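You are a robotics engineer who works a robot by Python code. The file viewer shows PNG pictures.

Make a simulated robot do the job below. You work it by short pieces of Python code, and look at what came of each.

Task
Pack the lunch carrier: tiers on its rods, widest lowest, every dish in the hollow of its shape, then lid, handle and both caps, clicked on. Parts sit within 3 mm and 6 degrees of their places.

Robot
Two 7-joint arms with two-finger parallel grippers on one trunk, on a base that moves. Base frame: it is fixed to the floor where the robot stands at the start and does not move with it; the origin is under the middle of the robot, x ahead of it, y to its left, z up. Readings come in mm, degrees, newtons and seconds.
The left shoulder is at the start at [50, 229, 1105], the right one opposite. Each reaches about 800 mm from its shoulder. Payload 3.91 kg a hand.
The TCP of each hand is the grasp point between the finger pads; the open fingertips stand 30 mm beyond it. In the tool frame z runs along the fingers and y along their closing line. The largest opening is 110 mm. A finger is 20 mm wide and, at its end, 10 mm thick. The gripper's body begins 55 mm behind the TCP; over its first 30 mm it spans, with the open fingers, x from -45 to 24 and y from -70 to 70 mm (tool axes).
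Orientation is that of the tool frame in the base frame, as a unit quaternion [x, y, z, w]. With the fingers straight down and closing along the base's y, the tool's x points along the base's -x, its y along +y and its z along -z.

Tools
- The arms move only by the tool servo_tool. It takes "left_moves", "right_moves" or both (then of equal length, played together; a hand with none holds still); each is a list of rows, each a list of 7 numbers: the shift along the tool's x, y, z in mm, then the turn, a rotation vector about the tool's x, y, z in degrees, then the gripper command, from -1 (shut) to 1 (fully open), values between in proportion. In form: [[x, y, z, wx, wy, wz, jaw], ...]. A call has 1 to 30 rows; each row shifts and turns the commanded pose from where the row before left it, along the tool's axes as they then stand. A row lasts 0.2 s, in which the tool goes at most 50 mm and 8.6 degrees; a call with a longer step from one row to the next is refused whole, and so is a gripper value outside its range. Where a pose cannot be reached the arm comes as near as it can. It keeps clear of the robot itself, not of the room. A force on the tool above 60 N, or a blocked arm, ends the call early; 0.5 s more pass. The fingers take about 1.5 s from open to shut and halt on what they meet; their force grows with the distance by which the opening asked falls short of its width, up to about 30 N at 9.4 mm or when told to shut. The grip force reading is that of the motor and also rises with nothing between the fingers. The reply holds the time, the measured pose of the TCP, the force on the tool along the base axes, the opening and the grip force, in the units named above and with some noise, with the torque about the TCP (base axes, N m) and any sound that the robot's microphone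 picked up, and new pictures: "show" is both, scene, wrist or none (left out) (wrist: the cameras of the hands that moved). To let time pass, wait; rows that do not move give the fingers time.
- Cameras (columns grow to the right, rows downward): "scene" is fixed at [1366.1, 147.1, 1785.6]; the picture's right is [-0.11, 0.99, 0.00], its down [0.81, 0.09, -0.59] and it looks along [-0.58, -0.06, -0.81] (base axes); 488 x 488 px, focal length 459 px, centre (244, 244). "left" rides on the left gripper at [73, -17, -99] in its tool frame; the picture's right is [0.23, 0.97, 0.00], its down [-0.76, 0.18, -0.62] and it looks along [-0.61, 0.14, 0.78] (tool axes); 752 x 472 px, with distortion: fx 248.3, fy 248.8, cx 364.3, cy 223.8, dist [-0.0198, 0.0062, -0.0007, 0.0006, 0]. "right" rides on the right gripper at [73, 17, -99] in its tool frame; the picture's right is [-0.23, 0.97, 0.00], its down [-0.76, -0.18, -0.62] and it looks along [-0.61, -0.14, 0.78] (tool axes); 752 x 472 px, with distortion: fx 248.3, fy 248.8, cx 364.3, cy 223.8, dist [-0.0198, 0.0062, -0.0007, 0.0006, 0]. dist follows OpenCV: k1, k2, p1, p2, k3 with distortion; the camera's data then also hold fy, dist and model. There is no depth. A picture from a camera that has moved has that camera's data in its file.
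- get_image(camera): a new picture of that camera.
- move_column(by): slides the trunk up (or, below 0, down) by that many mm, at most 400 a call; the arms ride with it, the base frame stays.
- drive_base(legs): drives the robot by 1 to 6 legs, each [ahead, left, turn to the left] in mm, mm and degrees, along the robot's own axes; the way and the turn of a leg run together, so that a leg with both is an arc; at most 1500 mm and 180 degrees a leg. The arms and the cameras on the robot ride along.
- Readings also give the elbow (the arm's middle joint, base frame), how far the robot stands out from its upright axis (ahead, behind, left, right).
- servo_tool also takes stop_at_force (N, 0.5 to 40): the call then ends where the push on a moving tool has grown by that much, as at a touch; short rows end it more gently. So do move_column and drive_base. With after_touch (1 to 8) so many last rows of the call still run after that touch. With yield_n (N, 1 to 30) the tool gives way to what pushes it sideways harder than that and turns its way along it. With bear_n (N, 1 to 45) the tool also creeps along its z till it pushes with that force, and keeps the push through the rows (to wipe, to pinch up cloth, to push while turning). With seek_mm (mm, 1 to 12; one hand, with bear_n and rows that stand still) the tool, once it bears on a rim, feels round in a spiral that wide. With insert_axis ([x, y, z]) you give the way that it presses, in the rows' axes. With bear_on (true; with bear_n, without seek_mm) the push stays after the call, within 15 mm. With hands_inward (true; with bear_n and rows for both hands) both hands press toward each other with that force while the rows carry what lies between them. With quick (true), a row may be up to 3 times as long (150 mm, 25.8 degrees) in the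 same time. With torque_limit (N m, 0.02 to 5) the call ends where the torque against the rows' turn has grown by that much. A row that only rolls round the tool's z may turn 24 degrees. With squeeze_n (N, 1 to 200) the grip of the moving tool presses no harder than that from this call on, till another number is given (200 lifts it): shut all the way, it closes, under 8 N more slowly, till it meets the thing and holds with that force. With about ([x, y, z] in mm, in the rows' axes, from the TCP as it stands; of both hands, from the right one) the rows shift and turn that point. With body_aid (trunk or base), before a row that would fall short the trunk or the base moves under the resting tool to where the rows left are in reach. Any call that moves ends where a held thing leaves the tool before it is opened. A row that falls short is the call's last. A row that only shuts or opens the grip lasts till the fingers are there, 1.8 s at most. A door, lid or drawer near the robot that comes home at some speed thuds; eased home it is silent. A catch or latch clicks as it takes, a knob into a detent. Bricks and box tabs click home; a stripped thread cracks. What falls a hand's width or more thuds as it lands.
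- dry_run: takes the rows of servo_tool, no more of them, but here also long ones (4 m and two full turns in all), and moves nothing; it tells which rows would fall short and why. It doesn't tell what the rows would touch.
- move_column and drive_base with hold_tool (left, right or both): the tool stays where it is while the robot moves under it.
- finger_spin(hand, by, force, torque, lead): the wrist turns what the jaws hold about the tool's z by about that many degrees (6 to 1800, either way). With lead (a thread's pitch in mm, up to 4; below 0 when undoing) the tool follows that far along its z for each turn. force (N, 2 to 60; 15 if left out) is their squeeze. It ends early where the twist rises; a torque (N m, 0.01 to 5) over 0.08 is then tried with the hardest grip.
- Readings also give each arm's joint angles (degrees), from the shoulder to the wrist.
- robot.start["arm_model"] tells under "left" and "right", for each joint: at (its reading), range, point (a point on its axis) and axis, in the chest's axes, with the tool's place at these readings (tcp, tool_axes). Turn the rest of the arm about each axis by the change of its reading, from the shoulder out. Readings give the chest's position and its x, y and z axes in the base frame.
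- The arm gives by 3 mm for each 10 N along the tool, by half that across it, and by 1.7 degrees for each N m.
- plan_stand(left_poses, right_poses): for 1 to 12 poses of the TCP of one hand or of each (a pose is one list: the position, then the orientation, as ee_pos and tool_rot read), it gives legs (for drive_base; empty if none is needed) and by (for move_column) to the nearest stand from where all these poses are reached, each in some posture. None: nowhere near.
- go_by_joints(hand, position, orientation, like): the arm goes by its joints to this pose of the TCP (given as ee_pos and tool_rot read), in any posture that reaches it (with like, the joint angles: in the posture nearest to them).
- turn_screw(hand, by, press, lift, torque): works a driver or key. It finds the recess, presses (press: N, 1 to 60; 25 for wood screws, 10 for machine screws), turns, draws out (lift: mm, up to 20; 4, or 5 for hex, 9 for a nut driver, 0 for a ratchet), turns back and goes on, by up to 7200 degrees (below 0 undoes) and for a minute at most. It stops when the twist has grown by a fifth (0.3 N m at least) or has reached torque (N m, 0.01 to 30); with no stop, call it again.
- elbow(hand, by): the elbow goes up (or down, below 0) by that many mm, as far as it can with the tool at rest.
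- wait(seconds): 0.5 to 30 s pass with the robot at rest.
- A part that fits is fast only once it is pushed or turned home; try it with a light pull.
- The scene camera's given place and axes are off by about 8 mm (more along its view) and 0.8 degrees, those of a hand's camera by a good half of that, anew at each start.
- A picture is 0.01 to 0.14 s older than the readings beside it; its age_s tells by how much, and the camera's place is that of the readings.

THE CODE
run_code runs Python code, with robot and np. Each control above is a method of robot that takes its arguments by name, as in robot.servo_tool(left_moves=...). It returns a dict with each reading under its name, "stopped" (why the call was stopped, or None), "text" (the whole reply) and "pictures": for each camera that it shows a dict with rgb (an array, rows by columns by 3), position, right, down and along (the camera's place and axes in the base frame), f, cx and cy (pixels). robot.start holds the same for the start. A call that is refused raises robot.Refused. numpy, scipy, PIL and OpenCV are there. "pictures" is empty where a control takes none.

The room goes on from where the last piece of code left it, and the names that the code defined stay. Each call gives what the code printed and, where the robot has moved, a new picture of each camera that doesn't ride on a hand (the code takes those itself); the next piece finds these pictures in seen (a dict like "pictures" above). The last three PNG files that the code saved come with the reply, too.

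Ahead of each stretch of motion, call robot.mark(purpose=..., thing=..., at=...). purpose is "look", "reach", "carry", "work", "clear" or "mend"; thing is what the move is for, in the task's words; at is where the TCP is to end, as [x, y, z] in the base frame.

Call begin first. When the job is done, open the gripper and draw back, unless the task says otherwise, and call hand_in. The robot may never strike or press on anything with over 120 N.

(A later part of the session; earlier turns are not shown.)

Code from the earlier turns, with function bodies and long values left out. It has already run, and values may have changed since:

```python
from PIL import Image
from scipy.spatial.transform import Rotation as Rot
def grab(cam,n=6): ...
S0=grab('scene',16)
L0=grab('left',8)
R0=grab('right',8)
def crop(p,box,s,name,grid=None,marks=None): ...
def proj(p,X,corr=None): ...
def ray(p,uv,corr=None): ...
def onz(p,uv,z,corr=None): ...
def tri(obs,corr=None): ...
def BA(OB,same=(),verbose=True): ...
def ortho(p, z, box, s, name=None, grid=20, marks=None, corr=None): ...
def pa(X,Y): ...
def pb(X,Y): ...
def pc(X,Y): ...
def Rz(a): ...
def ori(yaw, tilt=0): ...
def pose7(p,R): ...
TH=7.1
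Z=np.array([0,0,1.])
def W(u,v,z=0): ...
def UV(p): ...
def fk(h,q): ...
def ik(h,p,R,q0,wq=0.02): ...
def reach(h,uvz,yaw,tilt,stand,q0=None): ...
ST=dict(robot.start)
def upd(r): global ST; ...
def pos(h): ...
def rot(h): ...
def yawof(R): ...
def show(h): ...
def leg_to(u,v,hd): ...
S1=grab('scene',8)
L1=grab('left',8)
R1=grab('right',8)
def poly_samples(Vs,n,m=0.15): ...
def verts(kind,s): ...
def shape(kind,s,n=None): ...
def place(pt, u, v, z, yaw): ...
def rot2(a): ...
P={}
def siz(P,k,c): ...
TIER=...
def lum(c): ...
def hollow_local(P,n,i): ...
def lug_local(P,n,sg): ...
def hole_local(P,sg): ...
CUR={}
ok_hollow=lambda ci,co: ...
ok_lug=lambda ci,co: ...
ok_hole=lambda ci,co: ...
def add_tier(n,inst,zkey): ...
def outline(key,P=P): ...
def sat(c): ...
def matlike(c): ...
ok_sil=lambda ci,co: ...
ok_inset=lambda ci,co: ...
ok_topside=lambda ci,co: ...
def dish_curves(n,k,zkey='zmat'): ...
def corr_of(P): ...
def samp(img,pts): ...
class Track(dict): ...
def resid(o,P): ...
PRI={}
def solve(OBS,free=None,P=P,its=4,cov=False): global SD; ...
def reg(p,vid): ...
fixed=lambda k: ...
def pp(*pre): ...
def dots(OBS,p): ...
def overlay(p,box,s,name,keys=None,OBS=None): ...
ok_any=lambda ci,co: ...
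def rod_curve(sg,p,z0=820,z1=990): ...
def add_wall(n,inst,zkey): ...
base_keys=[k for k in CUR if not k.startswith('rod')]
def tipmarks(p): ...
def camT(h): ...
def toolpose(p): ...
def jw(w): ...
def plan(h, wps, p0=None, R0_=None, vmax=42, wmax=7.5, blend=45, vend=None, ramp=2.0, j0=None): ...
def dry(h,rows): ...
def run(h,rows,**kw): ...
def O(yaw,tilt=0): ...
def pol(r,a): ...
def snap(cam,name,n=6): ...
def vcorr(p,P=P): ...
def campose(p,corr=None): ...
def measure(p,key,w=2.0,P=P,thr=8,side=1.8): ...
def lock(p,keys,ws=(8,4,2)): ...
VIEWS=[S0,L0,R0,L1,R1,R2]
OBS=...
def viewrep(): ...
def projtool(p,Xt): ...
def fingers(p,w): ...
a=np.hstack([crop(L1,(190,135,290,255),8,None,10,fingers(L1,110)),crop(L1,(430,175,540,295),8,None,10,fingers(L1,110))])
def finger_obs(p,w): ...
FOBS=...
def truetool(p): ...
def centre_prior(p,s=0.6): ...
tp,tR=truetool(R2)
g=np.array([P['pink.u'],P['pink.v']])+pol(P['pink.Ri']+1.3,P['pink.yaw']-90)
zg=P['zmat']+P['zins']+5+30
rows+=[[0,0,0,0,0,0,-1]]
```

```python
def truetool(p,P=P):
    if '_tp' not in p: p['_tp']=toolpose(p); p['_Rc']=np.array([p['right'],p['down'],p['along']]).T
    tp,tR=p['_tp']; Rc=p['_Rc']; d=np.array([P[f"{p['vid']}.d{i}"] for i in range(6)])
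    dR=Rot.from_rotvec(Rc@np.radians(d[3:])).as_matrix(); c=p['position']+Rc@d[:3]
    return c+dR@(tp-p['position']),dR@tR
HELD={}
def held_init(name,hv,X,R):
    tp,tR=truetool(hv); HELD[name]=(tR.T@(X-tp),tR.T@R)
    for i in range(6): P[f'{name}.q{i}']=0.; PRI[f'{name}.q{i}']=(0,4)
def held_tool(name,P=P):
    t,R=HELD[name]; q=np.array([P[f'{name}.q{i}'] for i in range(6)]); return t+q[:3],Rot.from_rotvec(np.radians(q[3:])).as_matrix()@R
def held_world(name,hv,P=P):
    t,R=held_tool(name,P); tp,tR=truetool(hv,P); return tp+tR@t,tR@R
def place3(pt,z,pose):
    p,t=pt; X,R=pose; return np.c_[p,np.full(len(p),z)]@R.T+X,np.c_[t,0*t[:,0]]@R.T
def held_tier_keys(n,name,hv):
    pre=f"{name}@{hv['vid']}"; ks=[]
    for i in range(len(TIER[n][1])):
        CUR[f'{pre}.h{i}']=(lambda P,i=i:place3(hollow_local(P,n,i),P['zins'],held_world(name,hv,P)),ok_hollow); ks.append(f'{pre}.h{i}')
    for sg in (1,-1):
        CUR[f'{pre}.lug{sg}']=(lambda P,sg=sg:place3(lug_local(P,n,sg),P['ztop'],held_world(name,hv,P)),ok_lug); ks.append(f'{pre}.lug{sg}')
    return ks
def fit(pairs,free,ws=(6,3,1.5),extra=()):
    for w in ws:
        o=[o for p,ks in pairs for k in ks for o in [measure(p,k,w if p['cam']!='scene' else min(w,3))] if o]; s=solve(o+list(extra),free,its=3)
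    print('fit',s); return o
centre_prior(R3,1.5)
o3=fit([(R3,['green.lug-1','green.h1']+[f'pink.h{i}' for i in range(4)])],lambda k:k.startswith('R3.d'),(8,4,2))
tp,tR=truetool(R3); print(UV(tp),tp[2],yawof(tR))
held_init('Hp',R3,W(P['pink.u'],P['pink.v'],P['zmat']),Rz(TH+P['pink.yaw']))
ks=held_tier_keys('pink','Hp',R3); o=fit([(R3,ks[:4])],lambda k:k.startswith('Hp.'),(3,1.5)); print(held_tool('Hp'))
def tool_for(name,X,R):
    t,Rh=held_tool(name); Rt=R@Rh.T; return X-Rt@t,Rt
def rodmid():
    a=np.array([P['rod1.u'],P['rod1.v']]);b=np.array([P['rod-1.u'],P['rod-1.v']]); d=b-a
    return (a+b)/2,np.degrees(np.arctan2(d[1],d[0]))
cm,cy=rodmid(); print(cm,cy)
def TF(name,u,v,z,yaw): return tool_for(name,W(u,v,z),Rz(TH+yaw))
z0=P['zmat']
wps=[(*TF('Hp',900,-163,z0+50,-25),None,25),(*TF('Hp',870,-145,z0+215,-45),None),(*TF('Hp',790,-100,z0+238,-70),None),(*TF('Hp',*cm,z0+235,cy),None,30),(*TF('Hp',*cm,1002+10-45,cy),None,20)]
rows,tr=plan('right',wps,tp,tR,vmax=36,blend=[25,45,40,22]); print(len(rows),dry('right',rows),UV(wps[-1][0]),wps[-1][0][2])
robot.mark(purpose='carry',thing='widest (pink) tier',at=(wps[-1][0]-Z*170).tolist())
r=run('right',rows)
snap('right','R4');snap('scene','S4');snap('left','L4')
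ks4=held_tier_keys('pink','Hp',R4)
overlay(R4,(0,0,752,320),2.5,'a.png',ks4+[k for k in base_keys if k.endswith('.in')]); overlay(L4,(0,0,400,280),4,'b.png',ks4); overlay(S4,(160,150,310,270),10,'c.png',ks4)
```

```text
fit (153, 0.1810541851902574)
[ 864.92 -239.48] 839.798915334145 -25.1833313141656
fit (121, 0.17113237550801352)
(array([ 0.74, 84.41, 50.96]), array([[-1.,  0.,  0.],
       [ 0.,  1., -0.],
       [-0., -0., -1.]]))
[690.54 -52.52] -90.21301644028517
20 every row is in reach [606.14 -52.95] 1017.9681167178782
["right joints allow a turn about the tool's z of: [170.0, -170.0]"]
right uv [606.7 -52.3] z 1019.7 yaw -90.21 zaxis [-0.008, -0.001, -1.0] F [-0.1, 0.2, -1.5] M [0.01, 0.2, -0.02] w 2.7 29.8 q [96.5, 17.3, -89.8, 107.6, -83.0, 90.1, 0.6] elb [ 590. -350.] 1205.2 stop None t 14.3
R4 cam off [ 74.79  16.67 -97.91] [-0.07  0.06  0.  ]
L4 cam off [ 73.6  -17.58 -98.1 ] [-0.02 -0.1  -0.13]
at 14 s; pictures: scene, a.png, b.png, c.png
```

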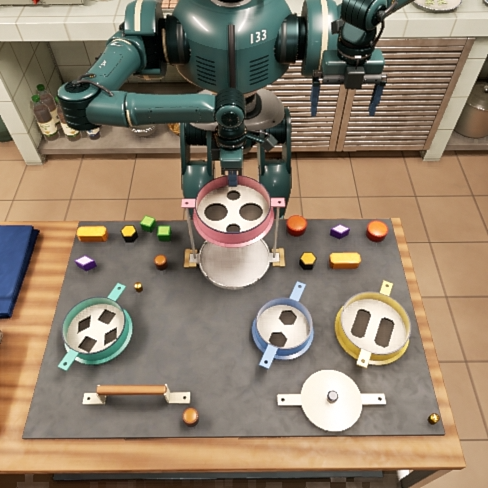

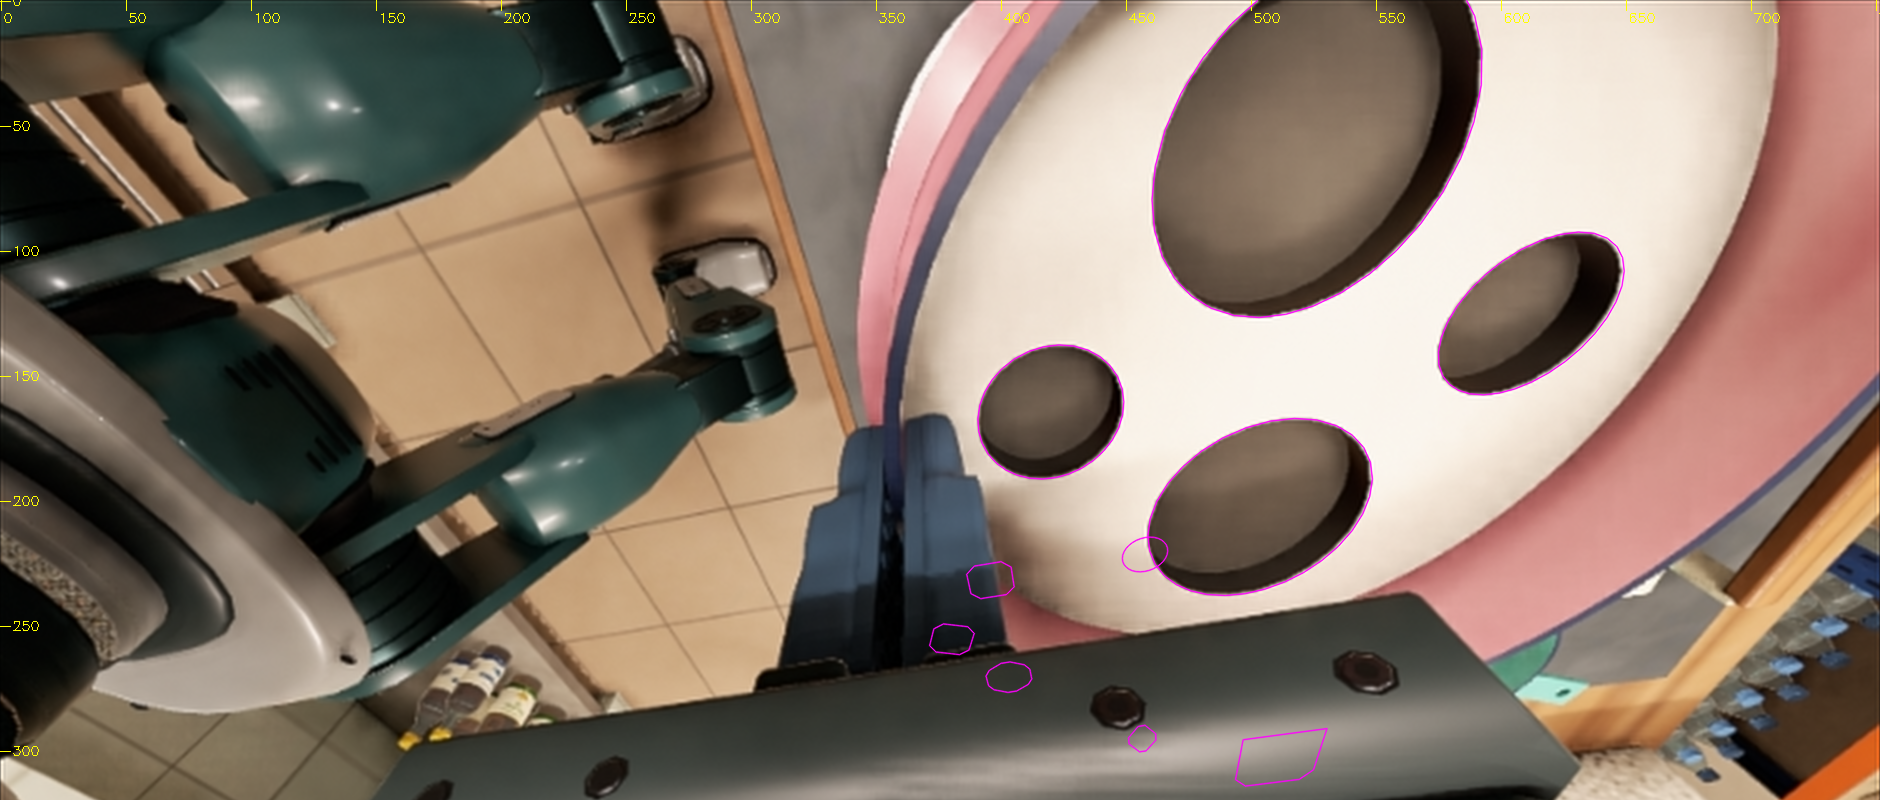

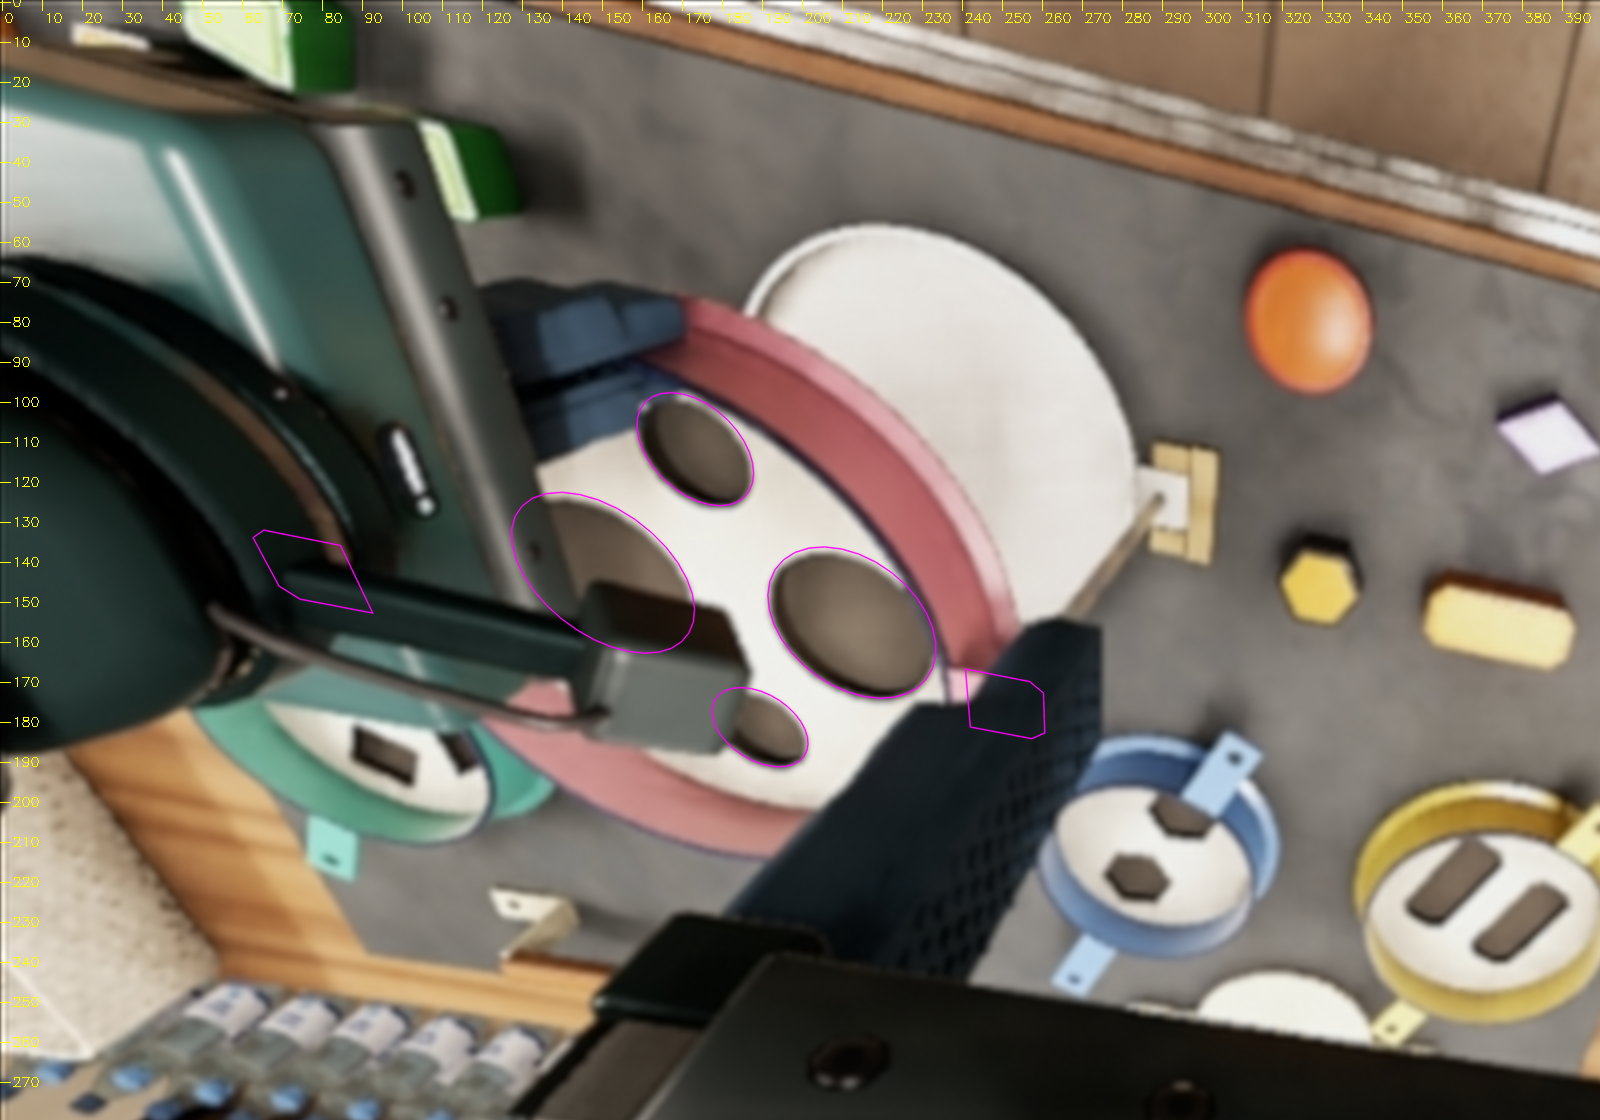

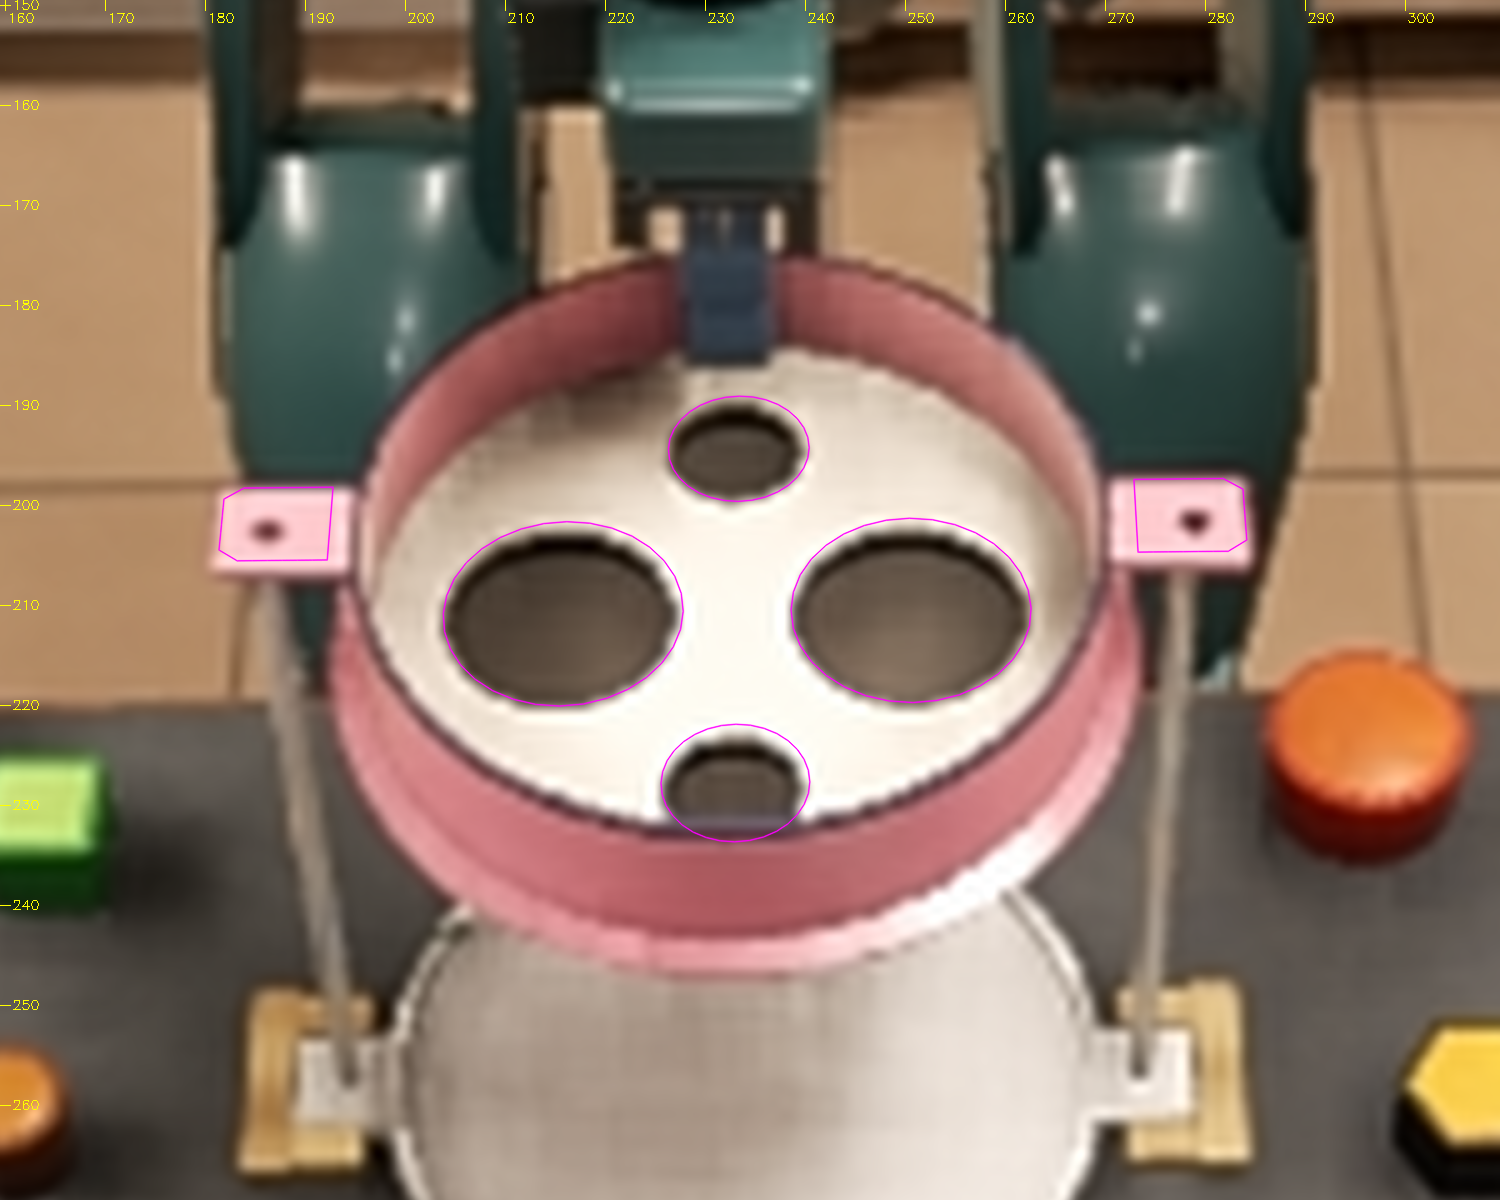

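```python
centre_prior(R4,1.0);centre_prior(L4,1.0)
statL=[k for k in base_keys if k.startswith(('yellow.h','blue.h','yellow.lug','red1','red2','hexL','diaL','barL','green.h0'))]
def stat_obs(p,ks,ws=(4,2,1.2)): return fit([(p,ks)],lambda k:k.startswith(p['vid']+'.d'),ws)
oL=stat_obs(L4,statL)
o4=fit([(R4,ks4[:4]),(S4,ks4[:4]),(L4,ks4[:4])],lambda k:k.startswith(('R4.d','Hp.')),(4,2,1.2))
def rep_held(name,hv,ztop=None):
    X,R=held_world(name,hv); zt=P['ztop'] if ztop is None else ztop
    print('held',UV(X),X[2].round(2),'axis',R[:,2].round(4).tolist(),'yaw',np.degrees(np.arctan2(R[1,0],R[0,0]))-TH)
    for sg in (1,-1):
        hl=X+R@[sg*104,0,zt]; rd=min([np.array([P[f'rod{s}.u'],P[f'rod{s}.v']]) for s in (1,-1)],key=lambda r:np.linalg.norm(r-UV(hl)))
        print('  hole',UV(hl),hl[2].round(1),'off',UV(hl)-rd)
rep_held('Hp',R4); print(held_tool('Hp')[0],[round(P[f'Hp.q{i}'],2) for i in range(6)]); tp,tR=truetool(R4);print(UV(tp),tp[2],yawof(tR))
for o in o4: print(o['p']['vid'],o['key'],len(o['idx']),(resid(o,P).std()*.35).round(2),end=' | ')
X,R=held_world('Hp',R4)
mk=[proj(S4,X+R@[sg*104,0,P['ztop']]) for sg in (1,-1)]+[proj(S4,W(P[f'rod{s}.u'],P[f'rod{s}.v'],z)) for s in (1,-1) for z in (900,950,980)]
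crop(S4,(160,180,310,250),10,'a.png',10,mk)
```

```text
fit (346, 0.1284025063563491)
fit (316, 0.13114159277691648)
held [692.06 -50.74] 966.47 axis [0.0115, 0.0003, 0.9999] yaw -90.25933670015085
  hole [ 692.14 -154.79] 1014.7 off [1.99 1.47]
  hole [693.09  53.2 ] 1014.9 off [2.16 1.97]
[ 0.69 84.29 51.18] [-0.18, 0.01, 0.43, 0.18, -0.08, 0.15]
[608.15 -51.25] 1018.2736812855649 -90.18179926554646
R4 Hp@R4.h0 32 0.13 | R4 Hp@R4.h1 25 0.19 | R4 Hp@R4.h2 32 0.14 | R4 Hp@R4.h3 32 0.12 | S4 Hp@R4.h0 32 0.11 | S4 Hp@R4.h1 32 0.18 | S4 Hp@R4.h2 21 0.14 | S4 Hp@R4.h3 29 0.11 | L4 Hp@R4.h0 11 0.09 | L4 Hp@R4.h1 26 0.1 | L4 Hp@R4.h2 21 0.08 | L4 Hp@R4.h3 23 0.13 |
at 14 s; pictures: a.png
```

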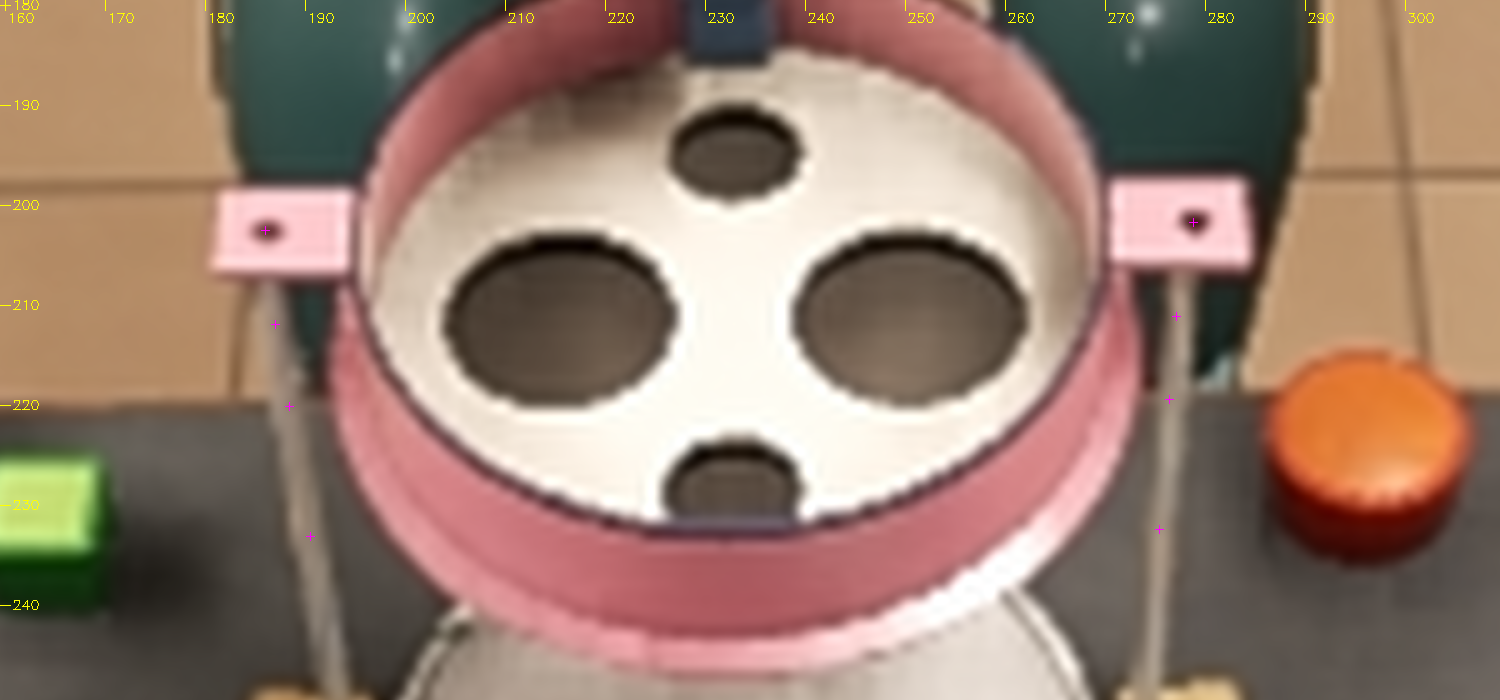

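```python
def tipmarks(p): return [proj(p,W(P[f'rod{sg}.u'],P[f'rod{sg}.v'],z)) for sg in (1,-1) for z in (980,990,1000,1005)]
a=np.hstack([crop(R1,(322,150,352,180),14,None,10,tipmarks(R1)),crop(R1,(530,108,560,138),14,None,10,tipmarks(R1)),crop(L1,(76,120,106,150),14,None,10,tipmarks(L1))])
b=np.hstack([crop(S0,(171,195,201,225),14,None,10,tipmarks(S0)),crop(S0,(262,195,292,225),14,None,10,tipmarks(S0)),crop(S1,(262,195,292,225),14,None,10,tipmarks(S0))])
Image.fromarray(np.vstack([a,b])).save('a.png')
P['zfloor']=6.
ks=[]
for i in range(4):
    CUR[f'fl{i}']=(lambda P,i=i:place3(hollow_local(P,'pink',i),P['zfloor'],held_world('Hp',R4,P)),lambda ci,co:(lum(ci)>lum(co)+15)&(lum(ci)<150),-1); ks.append(f'fl{i}')
o=fit([(R4,ks)],lambda k:k=='zfloor',(5,2)); pp('zfloor','zins')
overlay(R4,(370,0,670,250),5,'b.png',ks,o)
```

```text
fit (55, 0.11303427726784085)
{'zins': 16.54, 'zfloor': 6.49}
at 14 s; pictures: a.png, b.png
```

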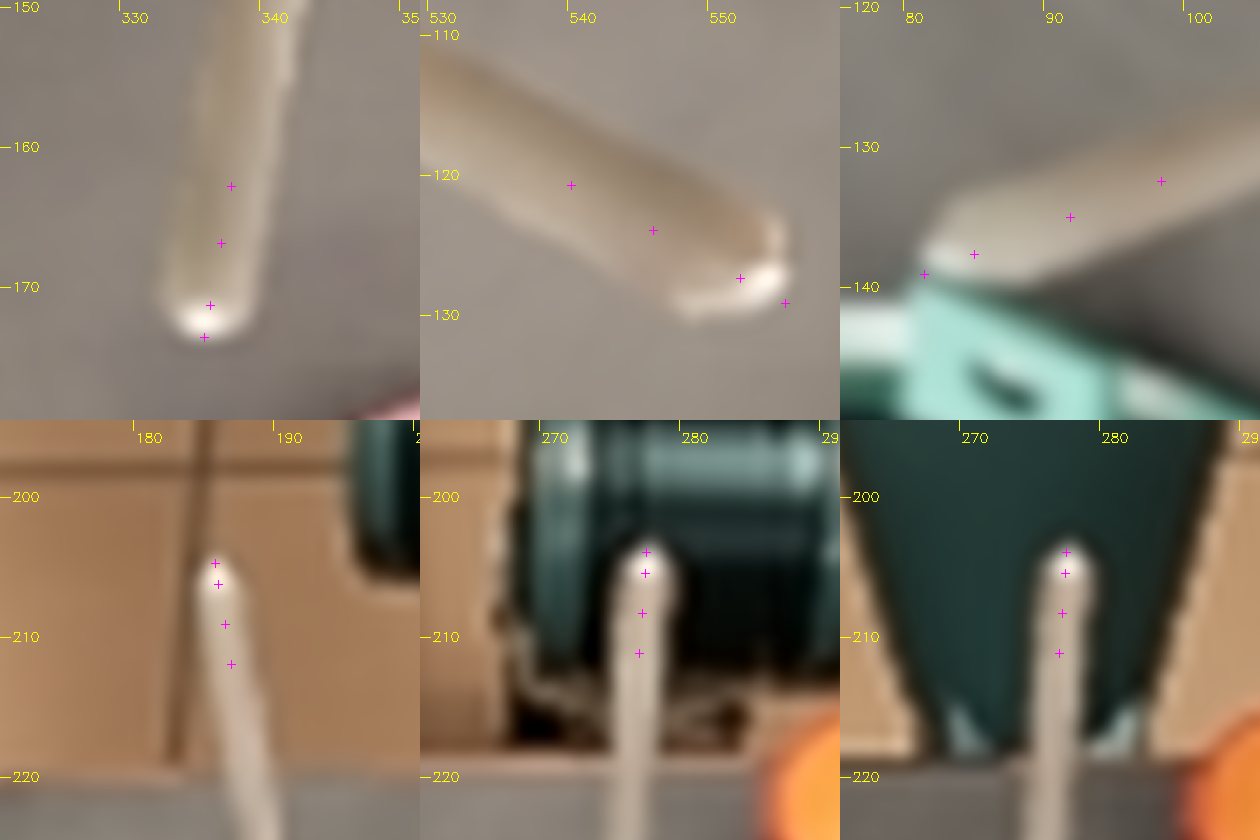

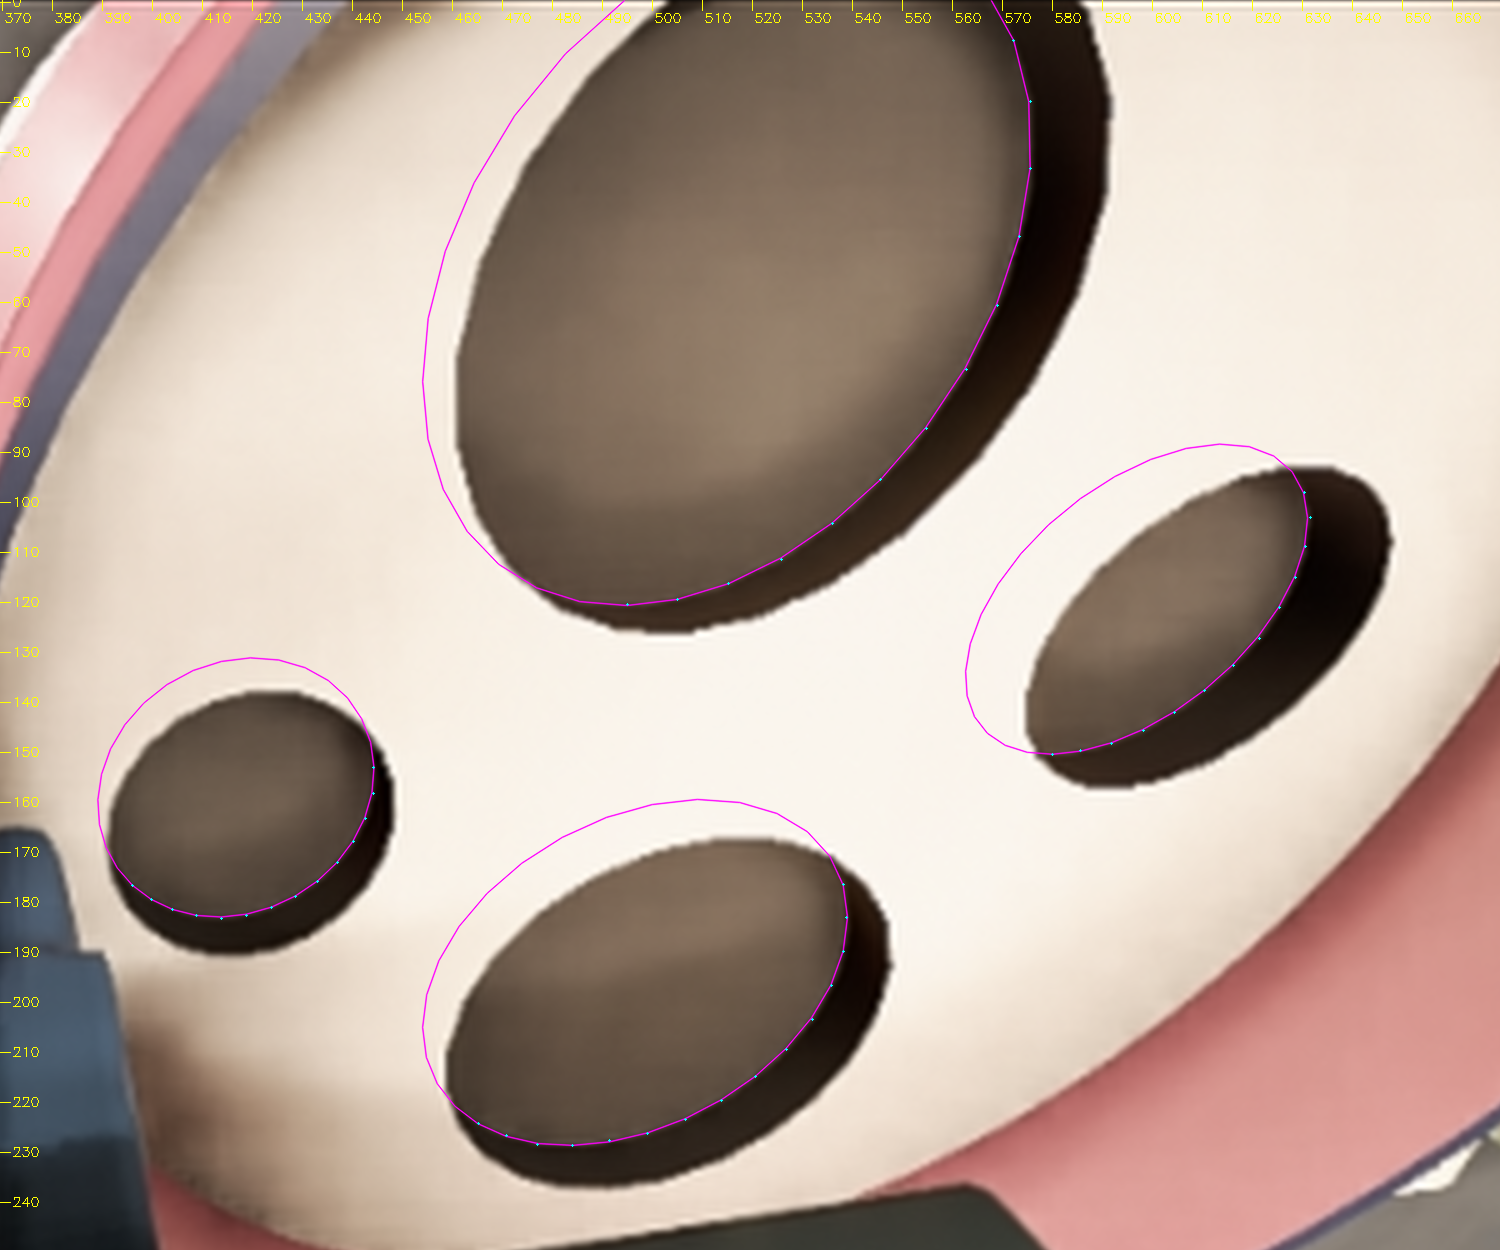

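```python
tp,tR=truetool(R4)
pT,RT=TF('Hp',*cm,962.5,cy)
rows,_=plan('right',[(pT,RT,None)],tp,tR,vmax=4,ramp=1)
rows+=[[0,0,0,0,0,0,-1]]
rows2,_=plan('right',[(pT-Z*26,RT,None)],pT,RT,vmax=5,ramp=0)
r=run('right',rows+rows2,stop_at_force=5)
snap('right','R5');snap('scene','S5');snap('left','L5')
def track_held(n,name,hv,sv,ov=None,ovkeys=None):
    ks=held_tier_keys(n,name,hv); nh=len(TIER[n][1]); centre_prior(hv,1.0); pairs=[(hv,ks[:nh]),(sv,ks[:nh])]
    if ov is not None:
        centre_prior(ov,1.0); stat_obs(ov,ovkeys); pairs.append((ov,ks[:nh]))
    o=fit(pairs,lambda k:k.startswith((hv['vid']+'.d',name+'.')),(5,2,1.2)); rep_held(name,hv); tp,tR=truetool(hv); print('tool',UV(tp),tp[2].round(2),round(yawof(tR),2)); return o
o5=track_held('pink','Hp',R5,S5,L5,statL)
crop(S5,(160,170,310,290),8,'a.png',10)
```

```text
["right joints allow a turn about the tool's z of: [170.0, -170.0]"]
right uv [604.7 -55. ] z 988.6 yaw -90.13 zaxis [0.008, 0.001, -1.0] F [-0.6, 0.5, -1.7] M [0.0, 0.17, -0.03] w 2.7 30.3 q [93.9, 17.7, -92.6, 109.3, -87.4, 87.5, 1.8] elb [ 592. -355.] 1189.7 stop None t 16.6
R5 cam off [ 73.97  17.54 -98.29] [0.18 0.08 0.11]
L5 cam off [ 73.6  -17.58 -98.1 ] [-0.02 -0.1  -0.13]
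fit (347, 0.1258327727178826)
fit (317, 0.1293367673126126)
held [690.32 -52.95] 938.0 axis [-0.0017, -0.0002, 1.0] yaw -90.3351650831462
  hole [ 689.63 -156.95] 986.3 off [-0.52 -0.68]
  hole [690.85  51.05] 986.3 off [-0.08 -0.18]
tool [605.76 -53.32] 988.72 -90.23
at 17 s; pictures: scene, a.png
```

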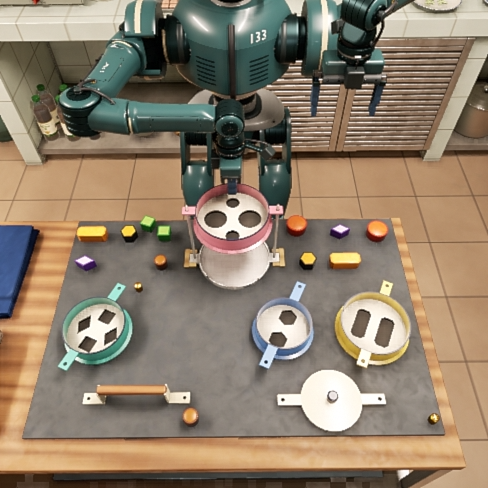

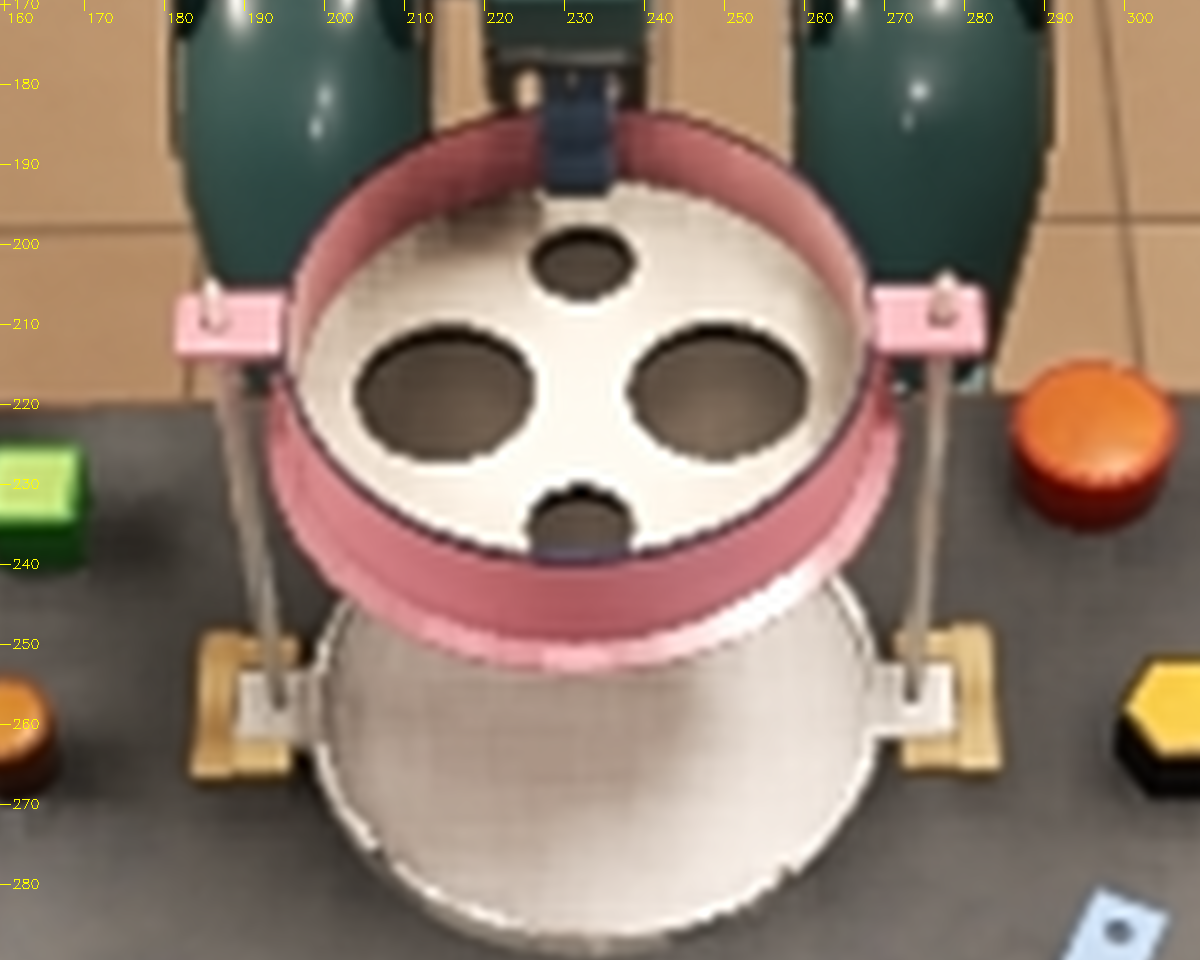

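```python
tp,tR=truetool(R5)
pT,RT=TF('Hp',*cm,808,cy)
rows,_=plan('right',[(pT,RT,None)],tp,tR,vmax=16,ramp=2)
r=run('right',rows)
if not r['stopped'] and np.linalg.norm(ST['right_ft_force'][:2])<6:
    r=run('right',[[0,0,4,0,0,0,-1]]*5,stop_at_force=5)
snap('right','R6');snap('scene','S6');snap('left','L6')
o6=track_held('pink','Hp',R6,S6,L6,statL)
crop(S6,(160,190,310,310),8,'a.png',10); crop(R6,(0,0,752,320),2.5,'b.png',50)
```

```text
["right joints allow a turn about the tool's z of: [190.0, -170.0]"]
right uv [605.2 -52.9] z 858.3 yaw -90.13 zaxis [0.008, 0.001, -1.0] F [-0.2, -0.5, -2.5] M [-0.03, 0.17, -0.04] w 2.7 30.2 q [82.5, 15.7, -104.1, 104.7, -101.8, 76.4, 1.7] elb [ 592. -347.] 1122.5 stop None t 19.1
["right joints allow a turn about the tool's z of: [190.0, -170.0]", "stopped in row 5 (right hand): the force on the tool changed by as much as was asked; the commanded pose now lies on the row's line, as far along as the tool got"]
right uv [604.8 -53.7] z 845.8 yaw -90.13 zaxis [0.008, 0.001, -1.0] F [0.6, 0.3, -2.8] M [-0.02, 0.16, 0.03] w 2.7 29.7 q [81.2, 15.5, -105.1, 103.9, -103.2, 75.4, 1.6] elb [ 591. -342.] 1115.8 stop stopped in row 5 (right hand): the force on the tool changed by as much as was asked; the commanded pose now lies on the row's line, as far along as the tool got t 20.7
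R6 cam off [ 73.89  17.33 -98.09] [0.   0.12 0.06]
L6 cam off [ 73.6  -17.58 -98.1 ] [-0.01 -0.1  -0.14]
fit (341, 0.1263042400615318)
fit (322, 0.10565860698068506)
held [690.67 -52.42] 795.68 axis [-0.0042, -0.0009, 1.0] yaw -90.30129196393463
  hole [ 689.92 -156.43] 843.9 off [-0.24 -0.17]
  hole [691.01  51.56] 844.0 off [0.08 0.33]
tool [605.96 -52.88] 846.16 -90.17
at 21 s; pictures: scene, a.png, b.png
```

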